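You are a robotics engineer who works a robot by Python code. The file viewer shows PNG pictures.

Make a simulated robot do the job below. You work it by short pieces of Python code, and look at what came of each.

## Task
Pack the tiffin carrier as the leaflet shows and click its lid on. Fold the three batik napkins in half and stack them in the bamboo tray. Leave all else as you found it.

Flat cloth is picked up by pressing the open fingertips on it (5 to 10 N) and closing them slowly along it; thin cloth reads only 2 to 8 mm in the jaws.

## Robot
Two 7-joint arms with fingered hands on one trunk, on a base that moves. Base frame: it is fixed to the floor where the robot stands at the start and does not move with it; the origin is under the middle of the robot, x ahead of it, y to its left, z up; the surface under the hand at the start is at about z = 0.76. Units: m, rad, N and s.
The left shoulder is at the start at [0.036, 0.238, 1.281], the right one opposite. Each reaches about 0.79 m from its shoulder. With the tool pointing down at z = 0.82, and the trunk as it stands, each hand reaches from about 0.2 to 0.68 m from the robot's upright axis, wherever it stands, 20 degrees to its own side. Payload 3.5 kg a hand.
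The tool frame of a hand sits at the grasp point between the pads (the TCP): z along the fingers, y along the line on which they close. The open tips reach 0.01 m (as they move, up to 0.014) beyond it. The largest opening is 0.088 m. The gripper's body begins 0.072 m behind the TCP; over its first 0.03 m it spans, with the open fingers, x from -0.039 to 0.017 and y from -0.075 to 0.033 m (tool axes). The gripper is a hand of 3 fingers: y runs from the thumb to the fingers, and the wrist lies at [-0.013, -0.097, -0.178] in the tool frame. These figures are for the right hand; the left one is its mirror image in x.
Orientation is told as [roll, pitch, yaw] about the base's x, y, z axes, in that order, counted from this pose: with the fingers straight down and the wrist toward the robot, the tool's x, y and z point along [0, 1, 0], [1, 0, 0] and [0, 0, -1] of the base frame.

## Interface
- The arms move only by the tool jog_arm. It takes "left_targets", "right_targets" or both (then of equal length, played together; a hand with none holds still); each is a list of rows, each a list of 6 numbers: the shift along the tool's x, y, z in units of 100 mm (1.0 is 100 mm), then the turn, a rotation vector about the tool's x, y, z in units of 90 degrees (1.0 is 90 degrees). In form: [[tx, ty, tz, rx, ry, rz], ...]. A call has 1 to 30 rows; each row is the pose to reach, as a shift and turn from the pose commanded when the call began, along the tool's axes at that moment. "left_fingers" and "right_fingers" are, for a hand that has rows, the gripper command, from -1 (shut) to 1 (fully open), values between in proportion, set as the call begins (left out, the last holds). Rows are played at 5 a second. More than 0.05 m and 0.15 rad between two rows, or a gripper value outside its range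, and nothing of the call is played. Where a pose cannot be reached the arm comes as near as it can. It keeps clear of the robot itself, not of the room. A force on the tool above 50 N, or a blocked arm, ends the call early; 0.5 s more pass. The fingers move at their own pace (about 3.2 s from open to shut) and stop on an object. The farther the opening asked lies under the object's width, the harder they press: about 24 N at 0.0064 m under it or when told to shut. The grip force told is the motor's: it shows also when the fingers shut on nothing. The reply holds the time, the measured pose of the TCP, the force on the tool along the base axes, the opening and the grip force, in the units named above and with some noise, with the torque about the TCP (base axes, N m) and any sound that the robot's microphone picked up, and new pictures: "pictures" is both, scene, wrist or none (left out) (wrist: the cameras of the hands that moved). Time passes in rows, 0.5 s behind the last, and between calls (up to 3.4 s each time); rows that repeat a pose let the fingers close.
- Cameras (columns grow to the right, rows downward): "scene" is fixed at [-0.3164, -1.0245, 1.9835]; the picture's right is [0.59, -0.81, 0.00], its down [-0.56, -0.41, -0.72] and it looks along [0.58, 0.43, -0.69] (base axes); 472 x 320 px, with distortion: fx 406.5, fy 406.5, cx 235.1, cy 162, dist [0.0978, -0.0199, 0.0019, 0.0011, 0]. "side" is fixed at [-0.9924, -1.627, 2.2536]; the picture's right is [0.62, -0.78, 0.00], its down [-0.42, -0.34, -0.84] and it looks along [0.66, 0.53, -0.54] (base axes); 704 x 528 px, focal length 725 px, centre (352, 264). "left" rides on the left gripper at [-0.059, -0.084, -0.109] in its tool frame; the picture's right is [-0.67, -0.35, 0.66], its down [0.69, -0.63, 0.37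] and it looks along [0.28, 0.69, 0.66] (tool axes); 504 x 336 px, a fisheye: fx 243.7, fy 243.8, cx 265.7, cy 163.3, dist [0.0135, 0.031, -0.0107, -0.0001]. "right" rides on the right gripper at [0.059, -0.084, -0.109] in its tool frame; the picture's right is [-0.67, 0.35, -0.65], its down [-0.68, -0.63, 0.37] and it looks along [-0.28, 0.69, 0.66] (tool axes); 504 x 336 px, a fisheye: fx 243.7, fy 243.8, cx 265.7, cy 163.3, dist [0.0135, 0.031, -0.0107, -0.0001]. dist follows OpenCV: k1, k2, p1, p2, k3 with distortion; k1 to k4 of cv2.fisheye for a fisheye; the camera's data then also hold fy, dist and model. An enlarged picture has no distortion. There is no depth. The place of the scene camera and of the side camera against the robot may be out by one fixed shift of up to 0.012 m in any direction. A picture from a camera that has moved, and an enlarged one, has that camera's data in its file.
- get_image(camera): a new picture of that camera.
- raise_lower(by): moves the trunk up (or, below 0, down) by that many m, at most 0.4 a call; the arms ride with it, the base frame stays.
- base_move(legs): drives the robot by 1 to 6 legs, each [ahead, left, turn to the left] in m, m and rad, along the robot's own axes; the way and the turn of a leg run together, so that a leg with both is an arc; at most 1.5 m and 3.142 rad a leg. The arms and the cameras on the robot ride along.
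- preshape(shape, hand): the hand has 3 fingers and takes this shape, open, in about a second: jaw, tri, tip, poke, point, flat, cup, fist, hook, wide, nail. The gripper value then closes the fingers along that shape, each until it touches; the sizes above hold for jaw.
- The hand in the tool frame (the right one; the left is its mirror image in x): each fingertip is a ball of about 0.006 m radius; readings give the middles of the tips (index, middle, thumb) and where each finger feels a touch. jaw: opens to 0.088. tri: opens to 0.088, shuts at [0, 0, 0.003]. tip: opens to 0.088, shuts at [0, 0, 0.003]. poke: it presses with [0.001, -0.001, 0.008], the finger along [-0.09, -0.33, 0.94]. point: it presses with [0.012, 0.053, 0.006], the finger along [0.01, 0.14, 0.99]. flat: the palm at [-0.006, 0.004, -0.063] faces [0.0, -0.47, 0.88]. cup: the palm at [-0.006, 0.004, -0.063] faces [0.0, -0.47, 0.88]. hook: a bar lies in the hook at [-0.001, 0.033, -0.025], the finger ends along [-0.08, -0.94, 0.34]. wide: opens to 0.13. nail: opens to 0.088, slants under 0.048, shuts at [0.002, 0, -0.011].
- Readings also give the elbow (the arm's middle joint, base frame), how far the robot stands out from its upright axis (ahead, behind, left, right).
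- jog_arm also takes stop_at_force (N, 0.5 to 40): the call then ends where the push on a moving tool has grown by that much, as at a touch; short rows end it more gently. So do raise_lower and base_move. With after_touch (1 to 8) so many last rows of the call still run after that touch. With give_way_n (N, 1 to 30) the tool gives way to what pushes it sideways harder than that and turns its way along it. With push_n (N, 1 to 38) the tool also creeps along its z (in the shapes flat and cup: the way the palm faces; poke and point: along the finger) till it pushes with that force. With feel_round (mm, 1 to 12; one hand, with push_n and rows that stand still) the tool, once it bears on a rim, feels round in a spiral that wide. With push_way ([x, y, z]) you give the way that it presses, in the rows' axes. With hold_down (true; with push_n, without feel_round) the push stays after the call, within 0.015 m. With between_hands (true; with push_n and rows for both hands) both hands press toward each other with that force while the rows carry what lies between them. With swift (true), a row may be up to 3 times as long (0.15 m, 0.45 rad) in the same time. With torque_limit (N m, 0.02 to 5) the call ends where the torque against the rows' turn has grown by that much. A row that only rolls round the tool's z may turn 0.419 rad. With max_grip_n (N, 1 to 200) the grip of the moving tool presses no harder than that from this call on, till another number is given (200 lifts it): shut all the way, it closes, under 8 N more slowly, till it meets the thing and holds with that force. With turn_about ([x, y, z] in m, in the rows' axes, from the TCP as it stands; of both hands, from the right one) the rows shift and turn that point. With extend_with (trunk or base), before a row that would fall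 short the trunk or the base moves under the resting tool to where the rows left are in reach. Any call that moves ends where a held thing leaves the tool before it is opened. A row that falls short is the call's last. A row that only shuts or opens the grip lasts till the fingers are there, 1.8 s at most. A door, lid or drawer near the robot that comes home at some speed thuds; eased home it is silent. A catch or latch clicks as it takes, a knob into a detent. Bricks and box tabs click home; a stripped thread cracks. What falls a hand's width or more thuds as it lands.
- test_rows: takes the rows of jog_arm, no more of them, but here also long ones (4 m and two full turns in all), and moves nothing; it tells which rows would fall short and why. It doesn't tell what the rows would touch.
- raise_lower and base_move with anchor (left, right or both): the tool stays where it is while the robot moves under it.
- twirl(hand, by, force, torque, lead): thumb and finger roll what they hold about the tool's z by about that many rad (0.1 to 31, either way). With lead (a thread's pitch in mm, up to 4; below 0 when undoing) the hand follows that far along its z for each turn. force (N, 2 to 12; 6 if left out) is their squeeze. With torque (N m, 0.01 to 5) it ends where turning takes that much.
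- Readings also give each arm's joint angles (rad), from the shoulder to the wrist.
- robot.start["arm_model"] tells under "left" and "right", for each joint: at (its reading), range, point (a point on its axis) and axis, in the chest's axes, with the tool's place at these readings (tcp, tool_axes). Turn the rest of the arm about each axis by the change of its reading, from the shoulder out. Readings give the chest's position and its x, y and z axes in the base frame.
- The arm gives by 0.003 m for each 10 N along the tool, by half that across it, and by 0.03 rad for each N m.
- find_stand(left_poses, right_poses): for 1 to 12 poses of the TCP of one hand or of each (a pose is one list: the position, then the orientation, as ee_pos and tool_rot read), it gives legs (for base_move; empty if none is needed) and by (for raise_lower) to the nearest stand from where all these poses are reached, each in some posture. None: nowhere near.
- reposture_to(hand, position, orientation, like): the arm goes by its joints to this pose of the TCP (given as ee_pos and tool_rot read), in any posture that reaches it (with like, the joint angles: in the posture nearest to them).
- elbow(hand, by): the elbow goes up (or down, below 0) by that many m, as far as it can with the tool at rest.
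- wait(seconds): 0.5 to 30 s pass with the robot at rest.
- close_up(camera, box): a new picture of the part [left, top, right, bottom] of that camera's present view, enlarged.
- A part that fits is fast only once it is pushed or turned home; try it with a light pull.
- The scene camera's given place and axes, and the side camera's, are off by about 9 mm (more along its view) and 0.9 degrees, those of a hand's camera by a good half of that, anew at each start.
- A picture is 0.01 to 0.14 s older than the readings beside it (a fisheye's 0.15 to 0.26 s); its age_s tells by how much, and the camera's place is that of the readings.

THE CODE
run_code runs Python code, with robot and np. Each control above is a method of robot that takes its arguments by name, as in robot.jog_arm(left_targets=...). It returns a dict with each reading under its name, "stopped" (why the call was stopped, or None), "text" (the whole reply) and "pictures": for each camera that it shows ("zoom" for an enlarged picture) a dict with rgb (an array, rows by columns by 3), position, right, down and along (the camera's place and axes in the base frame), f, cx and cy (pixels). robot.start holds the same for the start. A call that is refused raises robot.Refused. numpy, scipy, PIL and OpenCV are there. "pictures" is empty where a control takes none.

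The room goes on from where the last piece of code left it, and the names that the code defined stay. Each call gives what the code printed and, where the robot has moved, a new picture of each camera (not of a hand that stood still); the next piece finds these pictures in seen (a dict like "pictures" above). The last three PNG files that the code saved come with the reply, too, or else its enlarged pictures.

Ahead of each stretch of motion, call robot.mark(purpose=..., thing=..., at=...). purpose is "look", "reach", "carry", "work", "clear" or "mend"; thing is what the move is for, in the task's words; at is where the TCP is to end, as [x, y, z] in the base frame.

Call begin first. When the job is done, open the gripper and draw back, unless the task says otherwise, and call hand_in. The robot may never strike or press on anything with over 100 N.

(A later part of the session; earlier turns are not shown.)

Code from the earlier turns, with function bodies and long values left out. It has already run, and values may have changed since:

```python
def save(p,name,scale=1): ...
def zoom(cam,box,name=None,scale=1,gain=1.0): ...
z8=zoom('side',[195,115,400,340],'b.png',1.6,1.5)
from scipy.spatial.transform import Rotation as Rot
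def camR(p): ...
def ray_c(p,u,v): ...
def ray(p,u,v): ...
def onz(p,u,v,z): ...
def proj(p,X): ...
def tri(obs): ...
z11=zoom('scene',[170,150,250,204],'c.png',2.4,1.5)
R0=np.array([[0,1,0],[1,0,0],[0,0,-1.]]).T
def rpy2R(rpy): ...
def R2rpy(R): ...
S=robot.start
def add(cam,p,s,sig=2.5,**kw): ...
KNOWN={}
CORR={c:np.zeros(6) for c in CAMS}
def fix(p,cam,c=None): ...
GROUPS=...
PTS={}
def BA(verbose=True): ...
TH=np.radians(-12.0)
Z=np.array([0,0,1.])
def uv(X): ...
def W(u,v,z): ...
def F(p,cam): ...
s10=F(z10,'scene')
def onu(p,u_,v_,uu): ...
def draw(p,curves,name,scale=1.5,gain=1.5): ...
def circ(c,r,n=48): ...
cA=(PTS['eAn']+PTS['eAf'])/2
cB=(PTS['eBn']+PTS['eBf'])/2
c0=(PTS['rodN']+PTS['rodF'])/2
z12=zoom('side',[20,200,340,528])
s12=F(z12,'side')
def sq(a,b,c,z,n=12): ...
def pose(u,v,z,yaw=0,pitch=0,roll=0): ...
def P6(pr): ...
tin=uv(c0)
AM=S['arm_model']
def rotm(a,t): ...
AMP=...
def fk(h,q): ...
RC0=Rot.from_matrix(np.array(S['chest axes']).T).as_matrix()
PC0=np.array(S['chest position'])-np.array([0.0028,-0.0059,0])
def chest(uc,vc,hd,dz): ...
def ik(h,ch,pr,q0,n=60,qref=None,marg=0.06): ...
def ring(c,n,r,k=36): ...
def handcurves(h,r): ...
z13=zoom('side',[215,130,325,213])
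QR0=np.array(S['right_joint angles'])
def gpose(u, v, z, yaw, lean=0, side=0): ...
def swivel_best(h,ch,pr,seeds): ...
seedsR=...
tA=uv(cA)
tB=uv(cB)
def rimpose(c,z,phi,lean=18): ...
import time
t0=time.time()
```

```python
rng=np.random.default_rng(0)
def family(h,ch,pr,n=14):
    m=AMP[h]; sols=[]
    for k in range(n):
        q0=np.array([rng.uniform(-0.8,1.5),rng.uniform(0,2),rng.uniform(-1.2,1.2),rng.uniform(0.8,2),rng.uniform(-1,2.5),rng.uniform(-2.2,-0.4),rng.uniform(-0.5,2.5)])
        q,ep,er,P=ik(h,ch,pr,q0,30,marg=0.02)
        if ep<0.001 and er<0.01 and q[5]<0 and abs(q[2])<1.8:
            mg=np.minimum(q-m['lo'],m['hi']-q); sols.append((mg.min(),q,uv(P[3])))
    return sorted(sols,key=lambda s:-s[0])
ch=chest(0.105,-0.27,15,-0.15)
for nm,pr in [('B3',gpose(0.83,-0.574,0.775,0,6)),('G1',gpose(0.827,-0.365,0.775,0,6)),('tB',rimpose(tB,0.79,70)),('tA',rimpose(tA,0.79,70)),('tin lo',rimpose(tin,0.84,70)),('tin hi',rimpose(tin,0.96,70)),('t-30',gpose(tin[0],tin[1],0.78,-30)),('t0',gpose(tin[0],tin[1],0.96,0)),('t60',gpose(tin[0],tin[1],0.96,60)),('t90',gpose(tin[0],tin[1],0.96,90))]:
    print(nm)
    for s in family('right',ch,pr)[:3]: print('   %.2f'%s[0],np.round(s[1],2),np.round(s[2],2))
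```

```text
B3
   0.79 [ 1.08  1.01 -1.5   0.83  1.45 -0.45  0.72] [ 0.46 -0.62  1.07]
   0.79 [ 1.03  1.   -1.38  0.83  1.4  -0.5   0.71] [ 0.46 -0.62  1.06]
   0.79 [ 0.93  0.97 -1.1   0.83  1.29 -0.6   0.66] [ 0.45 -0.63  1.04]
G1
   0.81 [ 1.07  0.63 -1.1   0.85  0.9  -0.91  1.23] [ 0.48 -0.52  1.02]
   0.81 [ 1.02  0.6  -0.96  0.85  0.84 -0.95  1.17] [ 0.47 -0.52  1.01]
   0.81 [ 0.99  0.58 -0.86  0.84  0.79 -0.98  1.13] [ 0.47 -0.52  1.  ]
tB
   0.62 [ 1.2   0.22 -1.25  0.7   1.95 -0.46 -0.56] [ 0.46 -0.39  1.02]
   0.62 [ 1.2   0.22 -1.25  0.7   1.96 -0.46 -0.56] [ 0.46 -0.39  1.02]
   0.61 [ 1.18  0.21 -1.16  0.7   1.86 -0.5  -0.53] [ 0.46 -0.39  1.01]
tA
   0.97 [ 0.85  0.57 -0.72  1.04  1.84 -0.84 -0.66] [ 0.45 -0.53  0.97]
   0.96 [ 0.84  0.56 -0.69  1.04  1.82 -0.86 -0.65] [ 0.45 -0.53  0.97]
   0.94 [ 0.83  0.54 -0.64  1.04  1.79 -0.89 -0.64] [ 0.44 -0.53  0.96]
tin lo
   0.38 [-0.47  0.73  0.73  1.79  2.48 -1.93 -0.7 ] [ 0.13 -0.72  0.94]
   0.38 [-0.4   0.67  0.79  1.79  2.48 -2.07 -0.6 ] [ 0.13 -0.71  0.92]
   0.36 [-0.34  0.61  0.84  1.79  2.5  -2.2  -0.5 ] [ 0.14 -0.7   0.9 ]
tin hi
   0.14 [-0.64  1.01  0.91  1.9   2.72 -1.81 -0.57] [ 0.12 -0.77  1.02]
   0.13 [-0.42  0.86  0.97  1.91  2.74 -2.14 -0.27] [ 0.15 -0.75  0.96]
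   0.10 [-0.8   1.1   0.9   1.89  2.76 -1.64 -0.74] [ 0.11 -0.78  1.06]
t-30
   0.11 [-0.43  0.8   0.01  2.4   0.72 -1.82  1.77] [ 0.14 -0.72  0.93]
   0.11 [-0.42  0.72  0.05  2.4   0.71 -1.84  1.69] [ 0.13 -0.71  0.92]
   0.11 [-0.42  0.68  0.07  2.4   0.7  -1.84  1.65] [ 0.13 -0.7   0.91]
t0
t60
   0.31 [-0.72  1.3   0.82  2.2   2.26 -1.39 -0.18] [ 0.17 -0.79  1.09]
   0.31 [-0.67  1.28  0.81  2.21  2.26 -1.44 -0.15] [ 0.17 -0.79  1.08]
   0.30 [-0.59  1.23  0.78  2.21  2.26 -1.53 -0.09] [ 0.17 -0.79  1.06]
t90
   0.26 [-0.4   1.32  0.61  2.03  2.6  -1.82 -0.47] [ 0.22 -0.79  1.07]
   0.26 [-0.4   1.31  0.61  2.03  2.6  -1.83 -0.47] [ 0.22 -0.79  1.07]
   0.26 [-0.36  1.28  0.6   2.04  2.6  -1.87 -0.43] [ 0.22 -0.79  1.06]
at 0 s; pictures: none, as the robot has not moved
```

```python
def ik_el(h,ch,pr,q0,ez,n=40,marg=0.02):
    # IK with the elbow's height (world z) as a soft aim
    pc,Rc=ch; p=Rc.T@(pr[0]-pc); R=Rc.T@pr[1]; m=AMP[h]; q=np.array(q0,float); zc=Rc.T@Z
    for it in range(n):
        x,Rx,P,A=fk(h,q); e=np.concatenate([p-x,0.25*Rot.from_matrix(R@Rx.T).as_rotvec()])
        J=np.vstack([np.cross(A,x-P).T,0.25*A.T]); Ji=J.T@np.linalg.inv(J@J.T+1e-4*np.eye(6)); dq=Ji@e
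        if it<n-6:
            Je=np.zeros(7); Je[:3]=np.cross(A[:3],P[3]-P[:3])@zc; N=(np.eye(7)-Ji@J)@Je
            dq+=N*np.clip((ez-(pc[2]+P[3]@zc)-Je@dq),-0.03,0.03)/(N@Je+2e-3)
        s=np.abs(dq).max()
        if s>0.3: dq*=0.3/s
        q=np.clip(q+dq,m['lo']+marg,m['hi']-marg)
    x,Rx,P,A=fk(h,q); mg=np.minimum(q-m['lo'],m['hi']-q)
    ok=np.linalg.norm(p-x)<0.001 and np.linalg.norm(Rot.from_matrix(R@Rx.T).as_rotvec())<0.01
    return ok,mg,q,uv(P@Rc.T+pc)
def tp(th,rho,z,yaw): a=np.radians(th); return gpose(tin[0]+rho*np.cos(a),tin[1]+rho*np.sin(a),z,yaw)
tests=[('B3',gpose(0.83,-0.574,0.775,0,5)),('G1',gpose(0.827,-0.365,0.775,0,5)),('tB',rimpose(tB,0.79,65)),('tlo',rimpose(tin,0.84,65)),('thi',rimpose(tin,0.96,65)),('a',tp(60,.04,.78,-35)),('ahi',tp(60,.04,.96,-35)),('b',tp(180,.04,.78,75)),('bhi',tp(180,.04,.96,75))]
print(' '*18,'   '.join('%6s'%t[0] for t in tests))
for hd,uc in ((12,0.105),(22,0.098),(32,0.095)):
  for vc in (-0.18,-0.26,-0.34):
    for dz in (-0.06,-0.12):
        ch=chest(uc,vc,hd,dz); out=[]
        for nm,pr in tests:
            best=None
            for de in (-0.14,-0.04):
                ok,mg,q,P=ik_el('right',ch,pr,[0,1.2,0.2,1.5,1.3,-1.0,0.4],1.28+dz+de,30)
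                if ok and (best is None or mg.min()>best.min()): best=mg
            out.append('    --  ' if best is None else '%5.2f(%d)'%(best.min(),best.argmin()+1))
        print('%3d %6.2f %6.2f'%(hd,vc,dz),' '.join(out))
```

```text
B3       G1       tB      tlo      thi        a      ahi        b      bhi
 12  -0.18  -0.06     --       --    0.20(5)  0.20(5)  0.21(5)  0.49(4)  0.12(4)  0.70(5)  0.48(5)
 12  -0.18  -0.12     --    0.64(4)  0.81(2)  0.24(5)  0.12(5)  0.33(4)  0.08(4)  0.65(1)  0.32(5)
 12  -0.26  -0.06     --       --       --    0.36(5)  0.36(5)  0.41(4)     --    0.71(4)  0.37(4)
 12  -0.26  -0.12  0.41(4)  0.50(4)  0.48(2)  0.40(5)  0.27(5)  0.24(4)     --    0.56(4)  0.33(4)
 12  -0.34  -0.06     --       --       --    0.57(5)  0.41(4)  0.18(7)     --    0.55(4)  0.19(4)
 12  -0.34  -0.12  0.59(4)     --       --    0.52(4)  0.34(4)  0.23(7)     --    0.39(4)  0.15(4)
 22  -0.18  -0.06     --    0.66(4)  0.97(2)  0.19(5)  0.16(5)  0.45(4)  0.06(4)  0.47(1)  0.45(5)
 22  -0.18  -0.12  0.42(4)  0.94(4)  1.06(2)  0.22(5)  0.05(5)  0.28(4)     --    0.42(1)  0.23(5)
 22  -0.26  -0.06  0.34(4)  0.57(4)  0.38(5)  0.36(5)  0.32(5)  0.35(4)     --    0.48(1)  0.31(4)
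 22  -0.26  -0.12  0.77(4)  0.88(4)  0.81(2)  0.36(1)  0.21(5)  0.18(4)     --    0.43(1)  0.27(4)
 22  -0.34  -0.06  0.60(4)     --       --    0.36(1)  0.34(1)  0.15(7)     --    0.51(4)  0.14(4)
 22  -0.34  -0.12  0.90(4)  0.69(4)     --    0.33(1)  0.31(4)  0.16(4)     --    0.35(4)  0.09(4)
 32  -0.18  -0.06     --    0.94(4)  1.22(2)  0.17(5)  0.10(5)  0.37(1)     --    0.29(1)  0.29(1)
 32  -0.18  -0.12  0.70(4)  1.15(4)  1.06(4)  0.18(5)     --    0.25(4)     --    0.26(1)  0.15(5)
 32  -0.26  -0.06  0.71(4)  0.91(4)  0.97(4)  0.24(1)  0.24(1)  0.31(4)     --    0.28(1)  0.27(1)
 32  -0.26  -0.12  0.99(4)  1.13(4)  1.08(2)  0.23(1)  0.14(5)  0.13(4)     --    0.25(1)  0.24(4)
 32  -0.34  -0.06  0.88(4)  0.76(4)  0.41(4)  0.21(1)  0.20(1)  0.16(7)     --    0.34(1)  0.07(4)
 32  -0.34  -0.12  1.09(4)  1.02(4)  0.80(2)  0.19(1)  0.23(1)  0.09(4)     --    0.28(1)  0.03(1)
at 0 s; pictures: none, as the robot has not moved
```

```python
def rrect(x0,x1,hw,r,z,n=8):
    pts=[]
    for cx,cy,a0 in ((x1-r,hw-r,0),(x0+r,hw-r,90),(x0+r,-hw+r,180),(x1-r,-hw+r,270)):
        for a in np.radians(np.linspace(a0,a0+90,n)): pts.append([cx+r*np.cos(a),cy+r*np.sin(a),z])
    return np.array(pts)+[0.003,-0.006,0]
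for z in (0.98,1.0,1.02):
    print(z,[np.round(onz(s12,a/1.8,b/1.8,z)[:2],3) for a,b in ((220,228),(175,268),(190,305),(270,358),(330,374),(390,358),(560,262),(596,225),(585,198),(540,170))])
z14=zoom('side',[50,230,290,410]); 
draw(F(z14,'side'),[rrect(-0.2,0.16,0.15,0.06,1.0),rrect(-0.2,0.16,0.15,0.06,0.76)],'a.png',1.6,2.4)
draw(F(zoom('scene',[0,130,230,320]),'scene'),[rrect(-0.2,0.16,0.15,0.06,1.0),rrect(-0.2,0.16,0.15,0.06,0.76),rrect(-0.23,0.23,0.2,0.06,0.2)],'b.png',2.4,2.4)
```

```text
0.98 [array([-0.096,  0.207]), array([-0.168,  0.179]), array([-0.194,  0.109]), array([-0.194, -0.028]), array([-0.172, -0.095]), array([-0.12, -0.12]), array([ 0.092, -0.123]), array([ 0.161, -0.101]), array([ 0.188, -0.052]), array([0.194, 0.03 ])]
1.0 [array([-0.11 ,  0.178]), array([-0.181,  0.15 ]), array([-0.207,  0.082]), array([-0.207, -0.054]), array([-0.185, -0.119]), array([-0.134, -0.143]), array([ 0.075, -0.147]), array([ 0.143, -0.125]), array([ 0.17 , -0.076]), array([0.175, 0.004])]
1.02 [array([-0.124,  0.149]), array([-0.193,  0.122]), array([-0.219,  0.055]), array([-0.219, -0.079]), array([-0.198, -0.143]), array([-0.147, -0.167]), array([ 0.058, -0.171]), array([ 0.125, -0.148]), array([ 0.151, -0.101]), array([ 0.157, -0.022])]
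at 0 s; pictures: a.png, b.png
```

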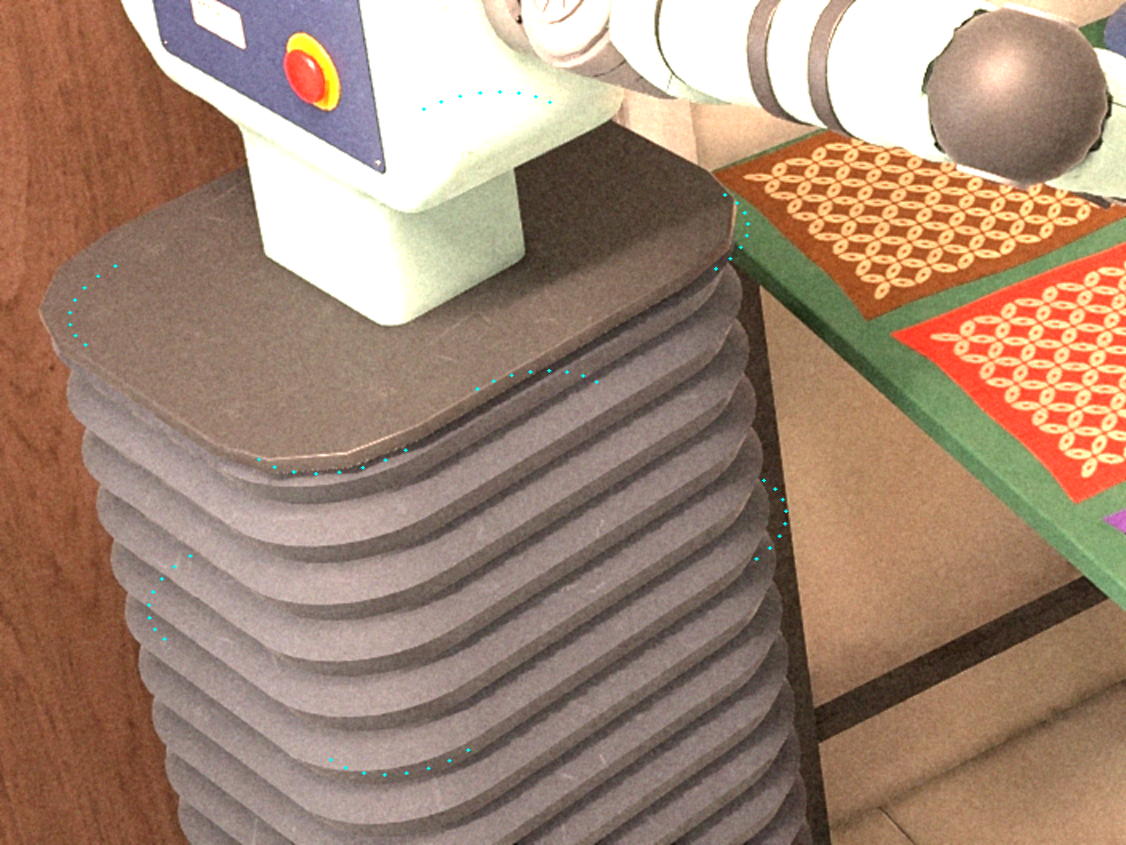

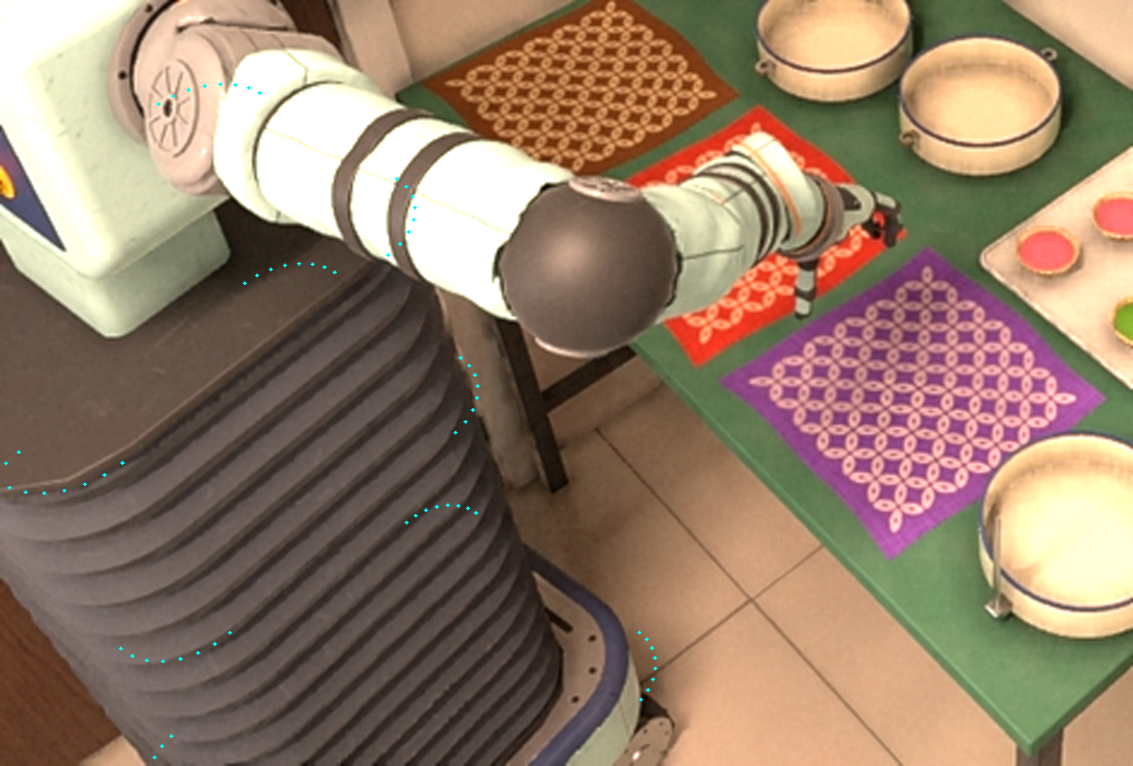

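```python
ST={}
def upd(r):
    for k,v in r.items():
        if k not in('pictures','text'): ST[k]=v
    return r
upd(S)
def cur(h): return np.array(ST[h+'_ee_pos'],float),rpy2R(ST[h+'_tool_rot'])
def curchest(): return np.array(ST['chest position'],float),Rot.from_matrix(np.array(ST['chest axes']).T).as_matrix()
def leg_to(uc,vc,hd):
    x,y,t=ST['robot x, y, heading']; d=rotm(Z,-t)@(W(uc,vc,0)-[x,y,0]); th=TH+np.radians(hd)-t
    if abs(th)<1e-3: return [float(d[0]),float(d[1]),float(th)]
    M=np.array([[np.sin(th),-(1-np.cos(th))],[1-np.cos(th),np.sin(th)]])/th
    a=np.linalg.solve(M,d[:2]); return [float(a[0]),float(a[1]),float(th)]
def mark(purpose,thing,at): robot.mark(purpose=purpose,thing=thing,at=[round(float(a),4) for a in at])
leg=leg_to(0.087,-0.275,30); print(leg)
mark('reach','brown tart',PTS['B1']*[1,1,0]+[0,0,0.776])
r=upd(robot.base_move(legs=[leg])); print(r['text'])
if not r['stopped']:
    r=upd(robot.raise_lower(by=-0.09)); print(r['text'])
x,y,t=ST['robot x, y, heading']; print(uv([x,y,0]),np.degrees(t-TH), uv(cur('left')[0]),uv(cur('right')[0]))
```

```text
[-0.019251323311381654, -0.2828088218925167, 0.31415926535897926]
time: 2.6
left_ee_pos: [0.5591, -0.1129, 1.0762]
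left_tool_rot: [0.005, 0.003, 0.311]
left_contact_force: [0.4, 0.4, -0.8]
left_wrist_torque: [0.03, 0.05, -0.07]
left_opening: 0.0876
left_grasp_force: 0.1
left_shape: jaw
left_fingertips: [[-0.005, 0.049, 0.0025], [0.0088, 0.05, 0.0032], [-0.0006, -0.05, 0.0007]]
left_joint angles: [0.948, -0.072, -0.297, 1.422, 0.658, -2.091, 1.274]
left_elbow: [0.233, -0.039, 1.106]
right_ee_pos: [0.4654, -0.6038, 0.9661]
right_tool_rot: [0.002, 0.003, 0.311]
right_contact_force: [1.0, 0.4, 0.8]
right_wrist_torque: [-0.08, 0.19, 0.12]
right_opening: 0.0876
right_grasp_force: 0.1
right_shape: jaw
right_fingertips: [[0.0052, 0.0491, 0.0021], [-0.0089, 0.0495, 0.0027], [0.0008, -0.05, 0.001]]
right_joint angles: [-0.627, 1.772, -0.007, 2.155, 0.754, -0.518, 1.276]
right_elbow: [0.204, -0.789, 1.327]
trunk travel left (down, up): [-0.349, 0.106]
robot x, y, heading: [0.0238, -0.2845, 0.312]
stands out: [0.62, 0.23, 0.31, 0.61]
chest position: [0.0086, -0.2907, 1.274]
chest axes: [[0.9512, 0.3067, -0.033], [-0.3068, 0.9518, 0.0028], [0.0323, 0.0075, 0.9995]]
time: 4.3
left_ee_pos: [0.5578, -0.1122, 0.9873]
left_tool_rot: [0.009, 0.0, 0.312]
left_contact_force: [-1.5, -0.2, 0.4]
left_wrist_torque: [-0.05, -0.01, -0.02]
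left_opening: 0.0876
left_grasp_force: 0.1
left_shape: jaw
left_fingertips: [[-0.005, 0.049, 0.0025], [0.0088, 0.05, 0.0032], [-0.0006, -0.05, 0.0007]]
left_joint angles: [1.114, 0.223, -0.628, 1.548, 1.063, -2.152, 1.653]
left_elbow: [0.263, 0.038, 1.043]
right_ee_pos: [0.4646, -0.6032, 0.8775]
right_tool_rot: [0.004, 0.007, 0.312]
right_contact_force: [0.8, 0.6, 0.6]
right_wrist_torque: [-0.03, 0.11, -0.07]
right_opening: 0.0876
right_grasp_force: 0.1
right_shape: jaw
right_fingertips: [[0.0052, 0.0491, 0.0021], [-0.0089, 0.0495, 0.0027], [0.0008, -0.05, 0.001]]
right_joint angles: [-0.764, 1.524, 0.297, 2.208, 0.972, -0.672, 0.97]
right_elbow: [0.173, -0.799, 1.192]
trunk travel left (down, up): [-0.259, 0.196]
robot x, y, heading: [0.0238, -0.2843, 0.312]
stands out: [0.62, 0.23, 0.31, 0.6]
chest position: [0.0287, -0.2824, 1.1825]
chest axes: [[0.9465, 0.3053, -0.1046], [-0.3068, 0.9518, 0.0017], [0.1001, 0.0305, 0.9945]]
[ 0.0824 -0.2731  0.    ] 29.876283208081684 [0.5689 0.0062 0.9873] [ 0.5799 -0.4934  0.8775]
at 4 s; pictures: scene, right, left, side
```

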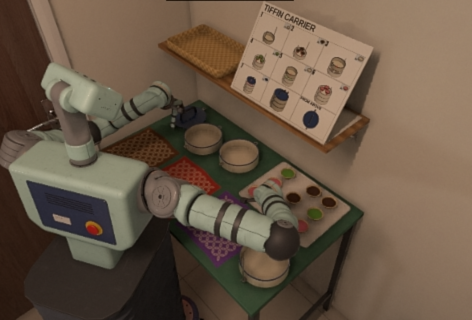

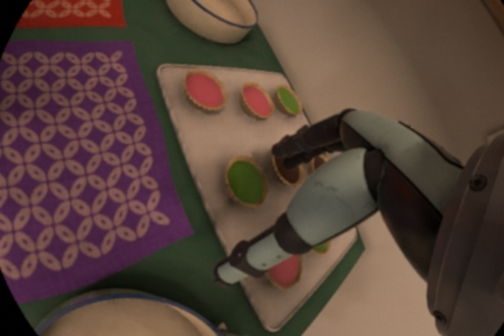

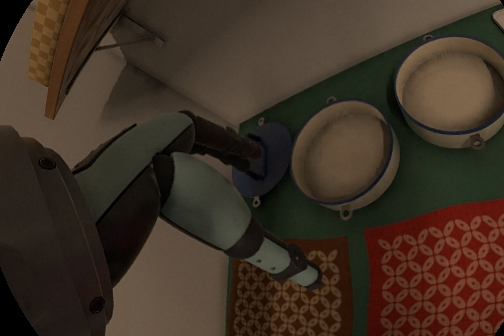

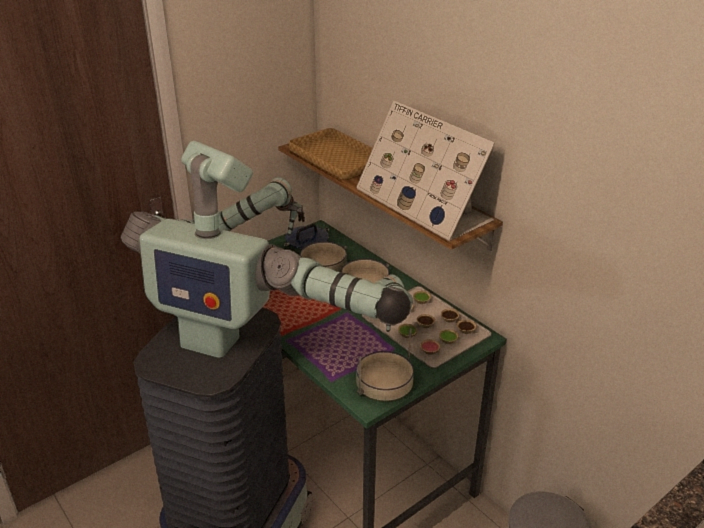

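```python
def allpts(): return [PTS[n][None] for n in PTS if n not in KNOWN]
zr3=zoom('right',[110,20,330,240]); draw(F(zr3,'right'),allpts(),'a.png',2.2)
zl3=zoom('left',[225,20,504,260]); draw(F(zl3,'left'),allpts(),'b.png',2.2)
zr4=zoom('right',[130,200,330,336]); draw(F(zr4,'right'),allpts(),'c.png',2.0)
```

```text
at 4 s; pictures: a.png, b.png, c.png
```

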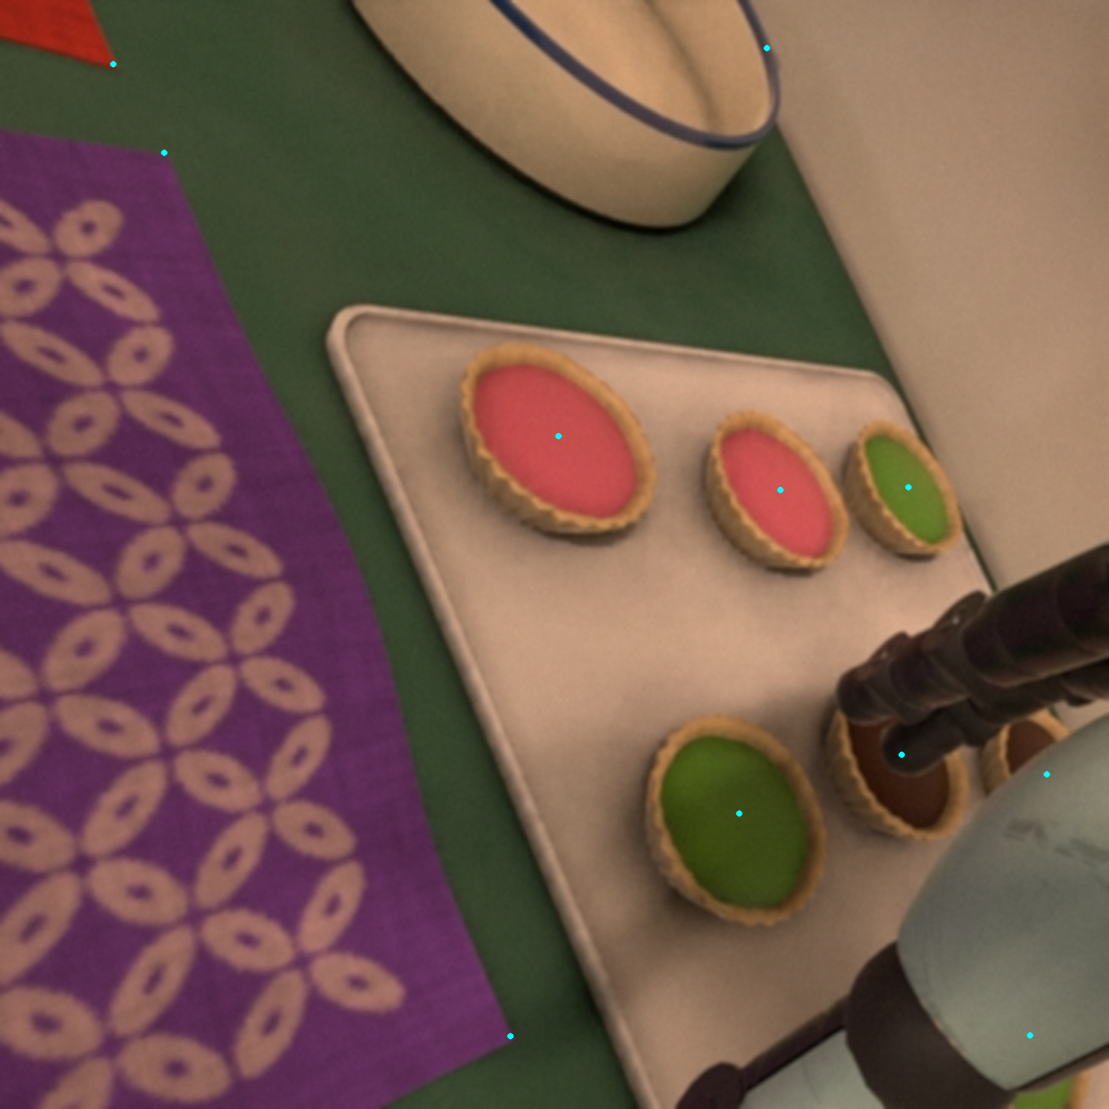

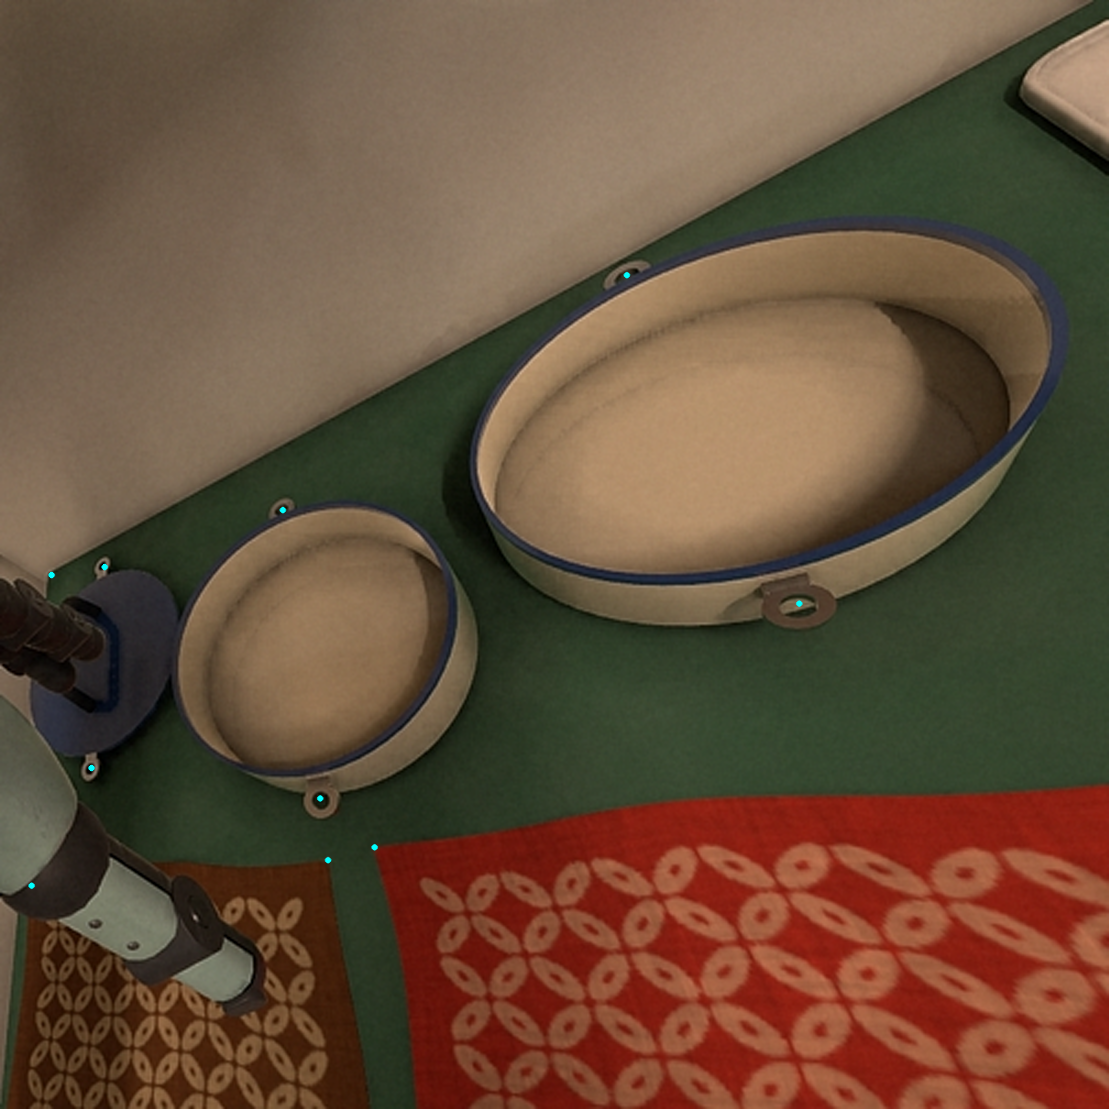

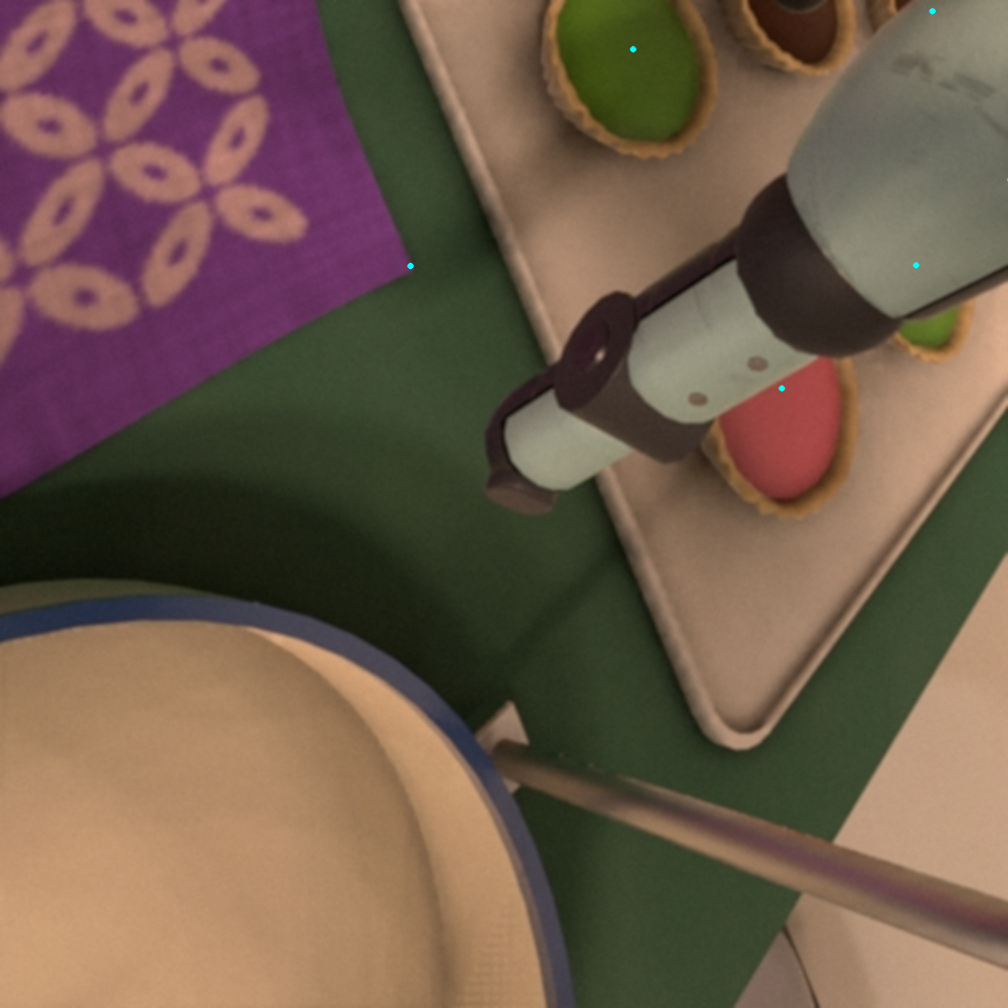

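```python
add('right',zr3,2.2,3.5,redB=(115,69),purA=(166,152),purB=(513,1040),P1=(556,438),P2=(777,493),G1=(906,489),G2=(737,820))
add('left',zl3,2.2,2,eAf=(626,275),eAn=(799,604),eBf=(283,510),eBn=(321,799),lidF=(103,567),lidN=(91,768),tFL=(48,572),brB=(329,861),redA=(376,847))
BA(False)
for n in sorted(PTS):
    if n not in KNOWN: print(n,uv(PTS[n]),end='; ')
print(CORR)
from scipy.spatial.transform import Slerp
def dense(poses,blend=0.04,n=60):
    # polyline through poses with rounded corners; returns dense positions and rotations
    P=np.array([p[0] for p in poses]); Rs=Rot.from_matrix(np.array([p[1] for p in poses]))
    L=np.array([max(np.linalg.norm(P[i+1]-P[i]),0.28*(Rs[i+1]*Rs[i].inv()).magnitude(),1e-5) for i in range(len(P)-1)])
    s=np.concatenate([[0],np.cumsum(L)]); sl=Slerp(s,Rs)
    def at(t): t=np.clip(t,0,s[-1]); return np.array([np.interp(t,s,P[:,k]) for k in range(3)]),sl(t)
    T=np.linspace(0,s[-1],400); outp=[];outr=[]
    bl=[0]+[min(blend if np.isscalar(blend) else blend[i-1],L[i-1]*0.5,L[i]*0.5) for i in range(1,len(P)-1)]+[0]
    for t in T:
        i=int(np.argmin(np.abs(s-t))); b=bl[i]
        if b>0 and abs(t-s[i])<b:
            w=(t-s[i]+b)/(2*b); pa,ra=at(s[i]-b); pb,rb=at(s[i]+b)
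            p=(1-w)**2*pa+2*w*(1-w)*P[i]+w*w*pb
            rv=(1-w)**2*(ra*Rs[i].inv()).as_rotvec()+w*w*(rb*Rs[i].inv()).as_rotvec(); r=Rot.from_rotvec(rv)*Rs[i]
        else: p,r=at(t)
        outp.append(p);outr.append(r.as_quat())
    return np.array(outp),Rot.from_quat(outr)
def timed(poses,v=0.04,blend=0.04,n=None,vend=None):
    P,R=dense(poses,blend)
    ds=np.maximum(np.linalg.norm(np.diff(P,axis=0),axis=1),0.3*(R[1:]*R[:-1].inv()).magnitude())+1e-9
    s=np.concatenate([[0],np.cumsum(ds)]); acc=0.012; dec=vend or 0.008
    vv=np.minimum(v,np.minimum(np.sqrt(2*acc*(s+1e-4)),np.sqrt(2*dec*(s[-1]-s+1e-4))))
    t=np.concatenate([[0],np.cumsum(ds/((vv[1:]+vv[:-1])/2))])
    N=max(int(np.ceil(t[-1])),1) if n is None else n
    ss=np.interp(np.linspace(0,t[-1],N+1)[1:],t,s); sl=Slerp(s,R)
    return [(np.array([np.interp(x,s,P[:,k]) for k in range(3)]),sl(min(x,s[-1])).as_matrix()) for x in ss]
def torows(ref,seq):
    p0,Rr=ref
    return [[float(a) for a in np.concatenate([Rr.T@(p-p0)*10,Rot.from_matrix(Rr.T@R).as_rotvec()/(np.pi/2)])] for p,R in seq]
def fing(w): return float(np.clip(2*w/0.088-1,-1,1))
def brief(r,hs=('left','right')):
    print('t',r['time'],'stopped:',r['stopped'])
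    for h in hs:
        p,R=cur(h); e=Rot.from_matrix(rotm(Z,-TH)@R@R0.T).as_euler('ZYX',degrees=True)
        print(' ',h,uv(p),'yaw,lean,side',np.round([e[0],-e[1],e[2]],1),'F',uv(r[h+'_contact_force']).round(1),'T',uv(r[h+'_wrist_torque']).round(2),'open',r[h+'_opening'],'grip',r[h+'_grasp_force'],'elbow',uv(r[h+'_elbow']).round(2),'q',np.round(r[h+'_joint angles'],2))
    base={l.split(':')[0] for l in S['text'].split('\n')}
    for l in r['text'].split('\n'):
        if l.split(':')[0] not in base: print('  >',l)
def plan(left=None,right=None,v=0.04,blend=0.04,hold=0,vend=None):
    W_={h:w for h,w in (('left',left),('right',right)) if w is not None}
    N=max(len(timed([cur(h)]+w,v,blend,vend=vend)) for h,w in W_.items())
    out={}
    for h,w in W_.items():
        seq=timed([cur(h)]+w,v,blend,N,vend=vend); seq+=[seq[-1]]*hold
        out[h+'_targets']=torows(cur(h),seq)
    return out
def test(**k):
    a=plan(**k); print(len(next(iter(a.values()))),'rows;',robot.test_rows(**a)['text'])
def go(left=None,right=None,v=0.04,blend=0.04,hold=0,lw=None,rw=None,quiet=False,vend=None,**kw):
    a=plan(left,right,v,blend,hold,vend)
    if lw is not None: a['left_fingers']=fing(lw)
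    if rw is not None: a['right_fingers']=fing(rw)
    r=upd(robot.jog_arm(**a,**kw))
    if not quiet or r['stopped']: brief(r,[h for h in ('left','right') if h+'_targets' in a])
    return r
T={n:uv(PTS[n]) for n in GROUPS['tart'][0]}
LPARK=gpose(0.36,-0.14,0.96,-62,8)
test(left=[LPARK],right=[gpose(*T['B1'][:2],0.83,35)])
print(ik('left',curchest(),LPARK,ST['left_joint angles']))
```

```text
B1 [ 0.7461 -0.4699  0.7808]; B2 [ 0.8296 -0.4986  0.7808]; B3 [ 0.8287 -0.5747  0.7808]; G1 [ 0.8266 -0.3656  0.7808]; G2 [ 0.6642 -0.47    0.7809]; G3 [ 0.7465 -0.5746  0.7808]; P1 [ 0.6588 -0.3462  0.7808]; P2 [ 0.7451 -0.3658  0.7808]; P3 [ 0.6654 -0.5746  0.7809]; brA [0.5872 0.2955 0.7613]; brB [0.5851 0.0505 0.7607]; brC [0.3367 0.0591 0.761 ]; brD [0.3393 0.3034 0.7612]; eAf [ 0.8453 -0.1572  0.799 ]; eAn [ 0.6511 -0.151   0.7991]; eBf [0.8018 0.0348 0.799 ]; eBn [0.6087 0.0346 0.7991]; lidF [0.8615 0.2226 0.77  ]; lidN [0.6692 0.2267 0.77  ]; purA [ 0.5896 -0.2505  0.7612]; purB [ 0.5873 -0.4987  0.7609]; purC [ 0.3358 -0.4917  0.761 ]; purD [ 0.34   -0.2451  0.7607]; redA [0.5895 0.0242 0.7609]; redB [ 0.5858 -0.2247  0.761 ]; redC [ 0.3357 -0.2176  0.7613]; redD [0.3397 0.0304 0.761 ]; rodF [ 0.5589 -0.591   0.9139]; rodN [ 0.3664 -0.5901  0.9139]; shFL [0.6759 0.2511 1.1704]; tFL [0.899  0.3097 0.7591]; tFR [ 0.8989 -0.684   0.7591]; {'scene': array([ 0.0112,  0.0003, -0.0115,  0.0059,  0.0106, -0.0188]), 'side': array([ 0.0139,  0.0091,  0.0033,  0.0023, -0.001 ,  0.0037]), 'left': array([ 0.0019, -0.0031,  0.0027, -0.0003,  0.0017, -0.0006]), 'right': array([ 0.0044, -0.0044,  0.0029, -0.0012,  0.0021, -0.0009])}
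16 rows; every row is in reach
left fingertips at the last pose, as now bent (base frame): [[0.331, -0.26, 0.966], [0.345, -0.257, 0.965], [0.309, -0.164, 0.953]]
right fingertips at the last pose, as now bent (base frame): [[0.675, -0.591, 0.83], [0.681, -0.603, 0.829], [0.585, -0.634, 0.831]]
(array([ 0.7598,  0.4928, -0.7193,  2.2364,  1.6391, -1.6416,  0.3248]), np.float64(8.031108683094326e-05), np.float64(0.00033947421888208014), array([[ 0.0107, -0.1039,  1.1796],
       [ 0.0041, -0.0369,  1.1834],
       [ 0.0455,  0.0138,  1.1211],
       [ 0.1666,  0.1173,  0.9801],
       [ 0.2273,  0.0528,  1.0169],
       [ 0.3019, -0.0922,  1.1227],
       [ 0.3126, -0.1295,  1.0838]]))
at 4 s; pictures: scene, side
```

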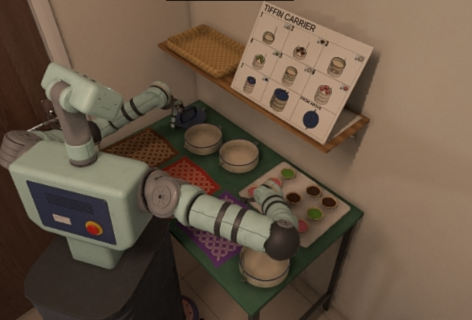

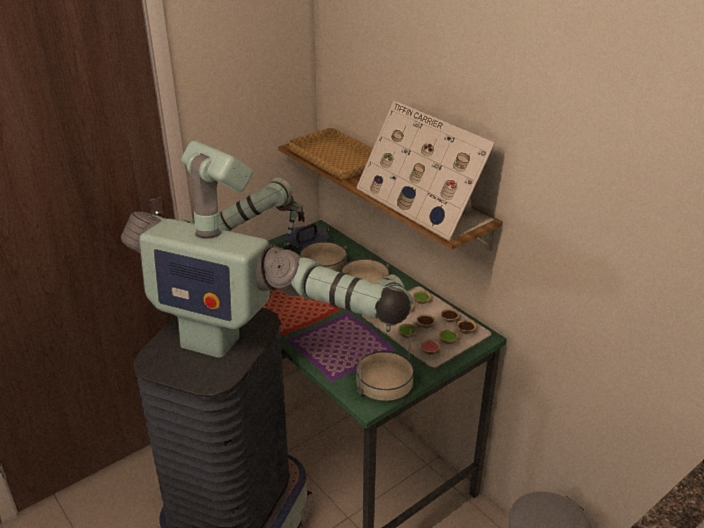

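```python
CAMT={}
for h in ('left','right'):
    p=S['pictures'][h]; R=rpy2R(S[h+'_tool_rot']); CAMT[h]=(R.T@(p['position']-np.array(S[h+'_ee_pos'])),camR(p)@R)
def camat(h,pr):
    q=dict(S['pictures'][h]); q['position']=pr[0]+pr[1]@CAMT[h][0]; q['right'],q['down'],q['along']=CAMT[h][1]@pr[1].T; return fix(q,h)
tin=uv((PTS['rodN']+PTS['rodF'])/2)
for a in ((0.36,-0.14,0.96,-62,8),(0.38,-0.14,0.94,-62,20),(0.38,-0.14,0.94,-55,20)):
    print(a,proj(camat('left',gpose(*a)),[PTS['rodN'],PTS['rodF'],W(tin[0],tin[1],0.8)]).round().tolist())
def handspheres(h,w):
    sx=1 if h=='right' else -1; s=[]
    for t in np.linspace(0,1,8):
        s.append((0,-(w/2+0.006)*(1-t)-0.04*t,0.002-0.075*t,0.007+0.008*t))
        for x in (0.005,-0.009): s.append((x*(1+0.6*t),(w/2+0.006)*(1-t)+0.02*t+0.012*np.sin(np.pi*t),0.003-0.07*t,0.007+0.001*t))
    wc=np.array([-0.013,-0.097,-0.178]); a=np.array([0,0.602,0.798])
    for t in np.linspace(0,1,5): s.append((-0.006,0.02-0.065*t,-0.07-0.04*t,0.018))
    for c in ring(wc+a*0.068,a,0.025,14): s.append((*c,0.01))
    s+=[(*(wc+a*0.035),0.03),(*wc,0.042),(0.062,-0.092,-0.117,0.017),(0.04,-0.085,-0.128,0.008)]
    s=np.array(s); s[:,0]*=sx; return s
def rodclear(pr,w=0.064,h='right',rods=None):
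    s=handspheres(h,w); X=pr[0]+s[:,:3]@pr[1].T; out=[]
    for t in (rods or (PTS['rodN'],PTS['rodF'])):
        d=X-t; d[:,2]=np.maximum(d[:,2],0); out.append((np.linalg.norm(d,axis=1)-s[:,3]-0.003).min())
    return np.round(out,3)
def wallclear(pr,w=0.064,ztop=0.81):
    s=handspheres('right',w); X=uv(pr[0]+s[:,:3]@pr[1].T); m=X[:,2]-s[:,3]<ztop
    return round(float((0.0785-np.hypot(X[m,0]-tin[0],X[m,1]-tin[1])-s[m,3]).min()),4)
for th,yaw in ((200,80),(200,88),(320,65),(320,72),(80,-20),(80,-15),(190,75),(310,60),(70,-28)):
    pr=tp(th,0.040,0.777,yaw); print(th,yaw,rodclear(pr),wallclear(pr))
```

```text
(0.36, -0.14, 0.96, -62, 8) [[300.0, 4.0], [238.0, 55.0], [300.0, 63.0]]
(0.38, -0.14, 0.94, -62, 20) [[329.0, 20.0], [269.0, 72.0], [330.0, 81.0]]
(0.38, -0.14, 0.94, -55, 20) [[349.0, 4.0], [286.0, 55.0], [348.0, 67.0]]
200 80 [0.044 0.104] -0.0016
200 88 [0.041 0.105] 0.0013
320 65 [0.069 0.028] 0.0041
320 72 [0.082 0.032] 0.0013
80 -20 [0.028 0.045] 0.0063
80 -15 [0.021 0.044] 0.0086
190 75 [0.042 0.104] 0.0002
310 60 [0.063 0.029] 0.0021
70 -28 [0.038 0.038] 0.0072
at 4 s; pictures: none, as the robot has not moved
```

```python
LPARK=gpose(0.38,-0.14,0.945,-64,24)
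mark('reach','brown tart',W(*T['B1'][:2],0.776))
r=go(left=[LPARK],right=[gpose(*T['B1'][:2],0.815,42)],rw=0.074)
zr5=zoom('right',[130,110,360,330]); draw(F(zr5,'right'),allpts(),'a.png',2.0)
zl4=zoom('left',[250,10,400,160]); draw(F(zl4,'left'),allpts()+[circ(W(tin[0],tin[1],0.81),0.082)],'b.png',2.0)
```

```text
t 8.9 stopped: None
  left [ 0.3796 -0.1397  0.9461] yaw,lean,side [-63.8  24.3  -0.3] F [-1.9  0.9 -1. ] T [ 0.02 -0.18  0.19] open 0.0876 grip 0.1 elbow [0.09 0.16 0.97] q [ 0.63  0.58 -0.71  2.14  1.67 -1.21 -0.15]
  right [ 0.7452 -0.4697  0.8173] yaw,lean,side [42.  -0.  -0.1] F [ 1.8 -0.3 -1.4] T [0.06 0.16 0.16] open 0.0728 grip 0.0 elbow [ 0.44 -0.67  1.1 ] q [ 0.3   1.32 -0.5   1.43  1.69 -0.69 -0.07]
  > left joints allow a turn about the tool's z of: [4.189, -1.745]
  > right joints allow a turn about the tool's z of: [0.0, -1.222]
at 9 s; pictures: scene, right, left, side, a.png, b.png
```

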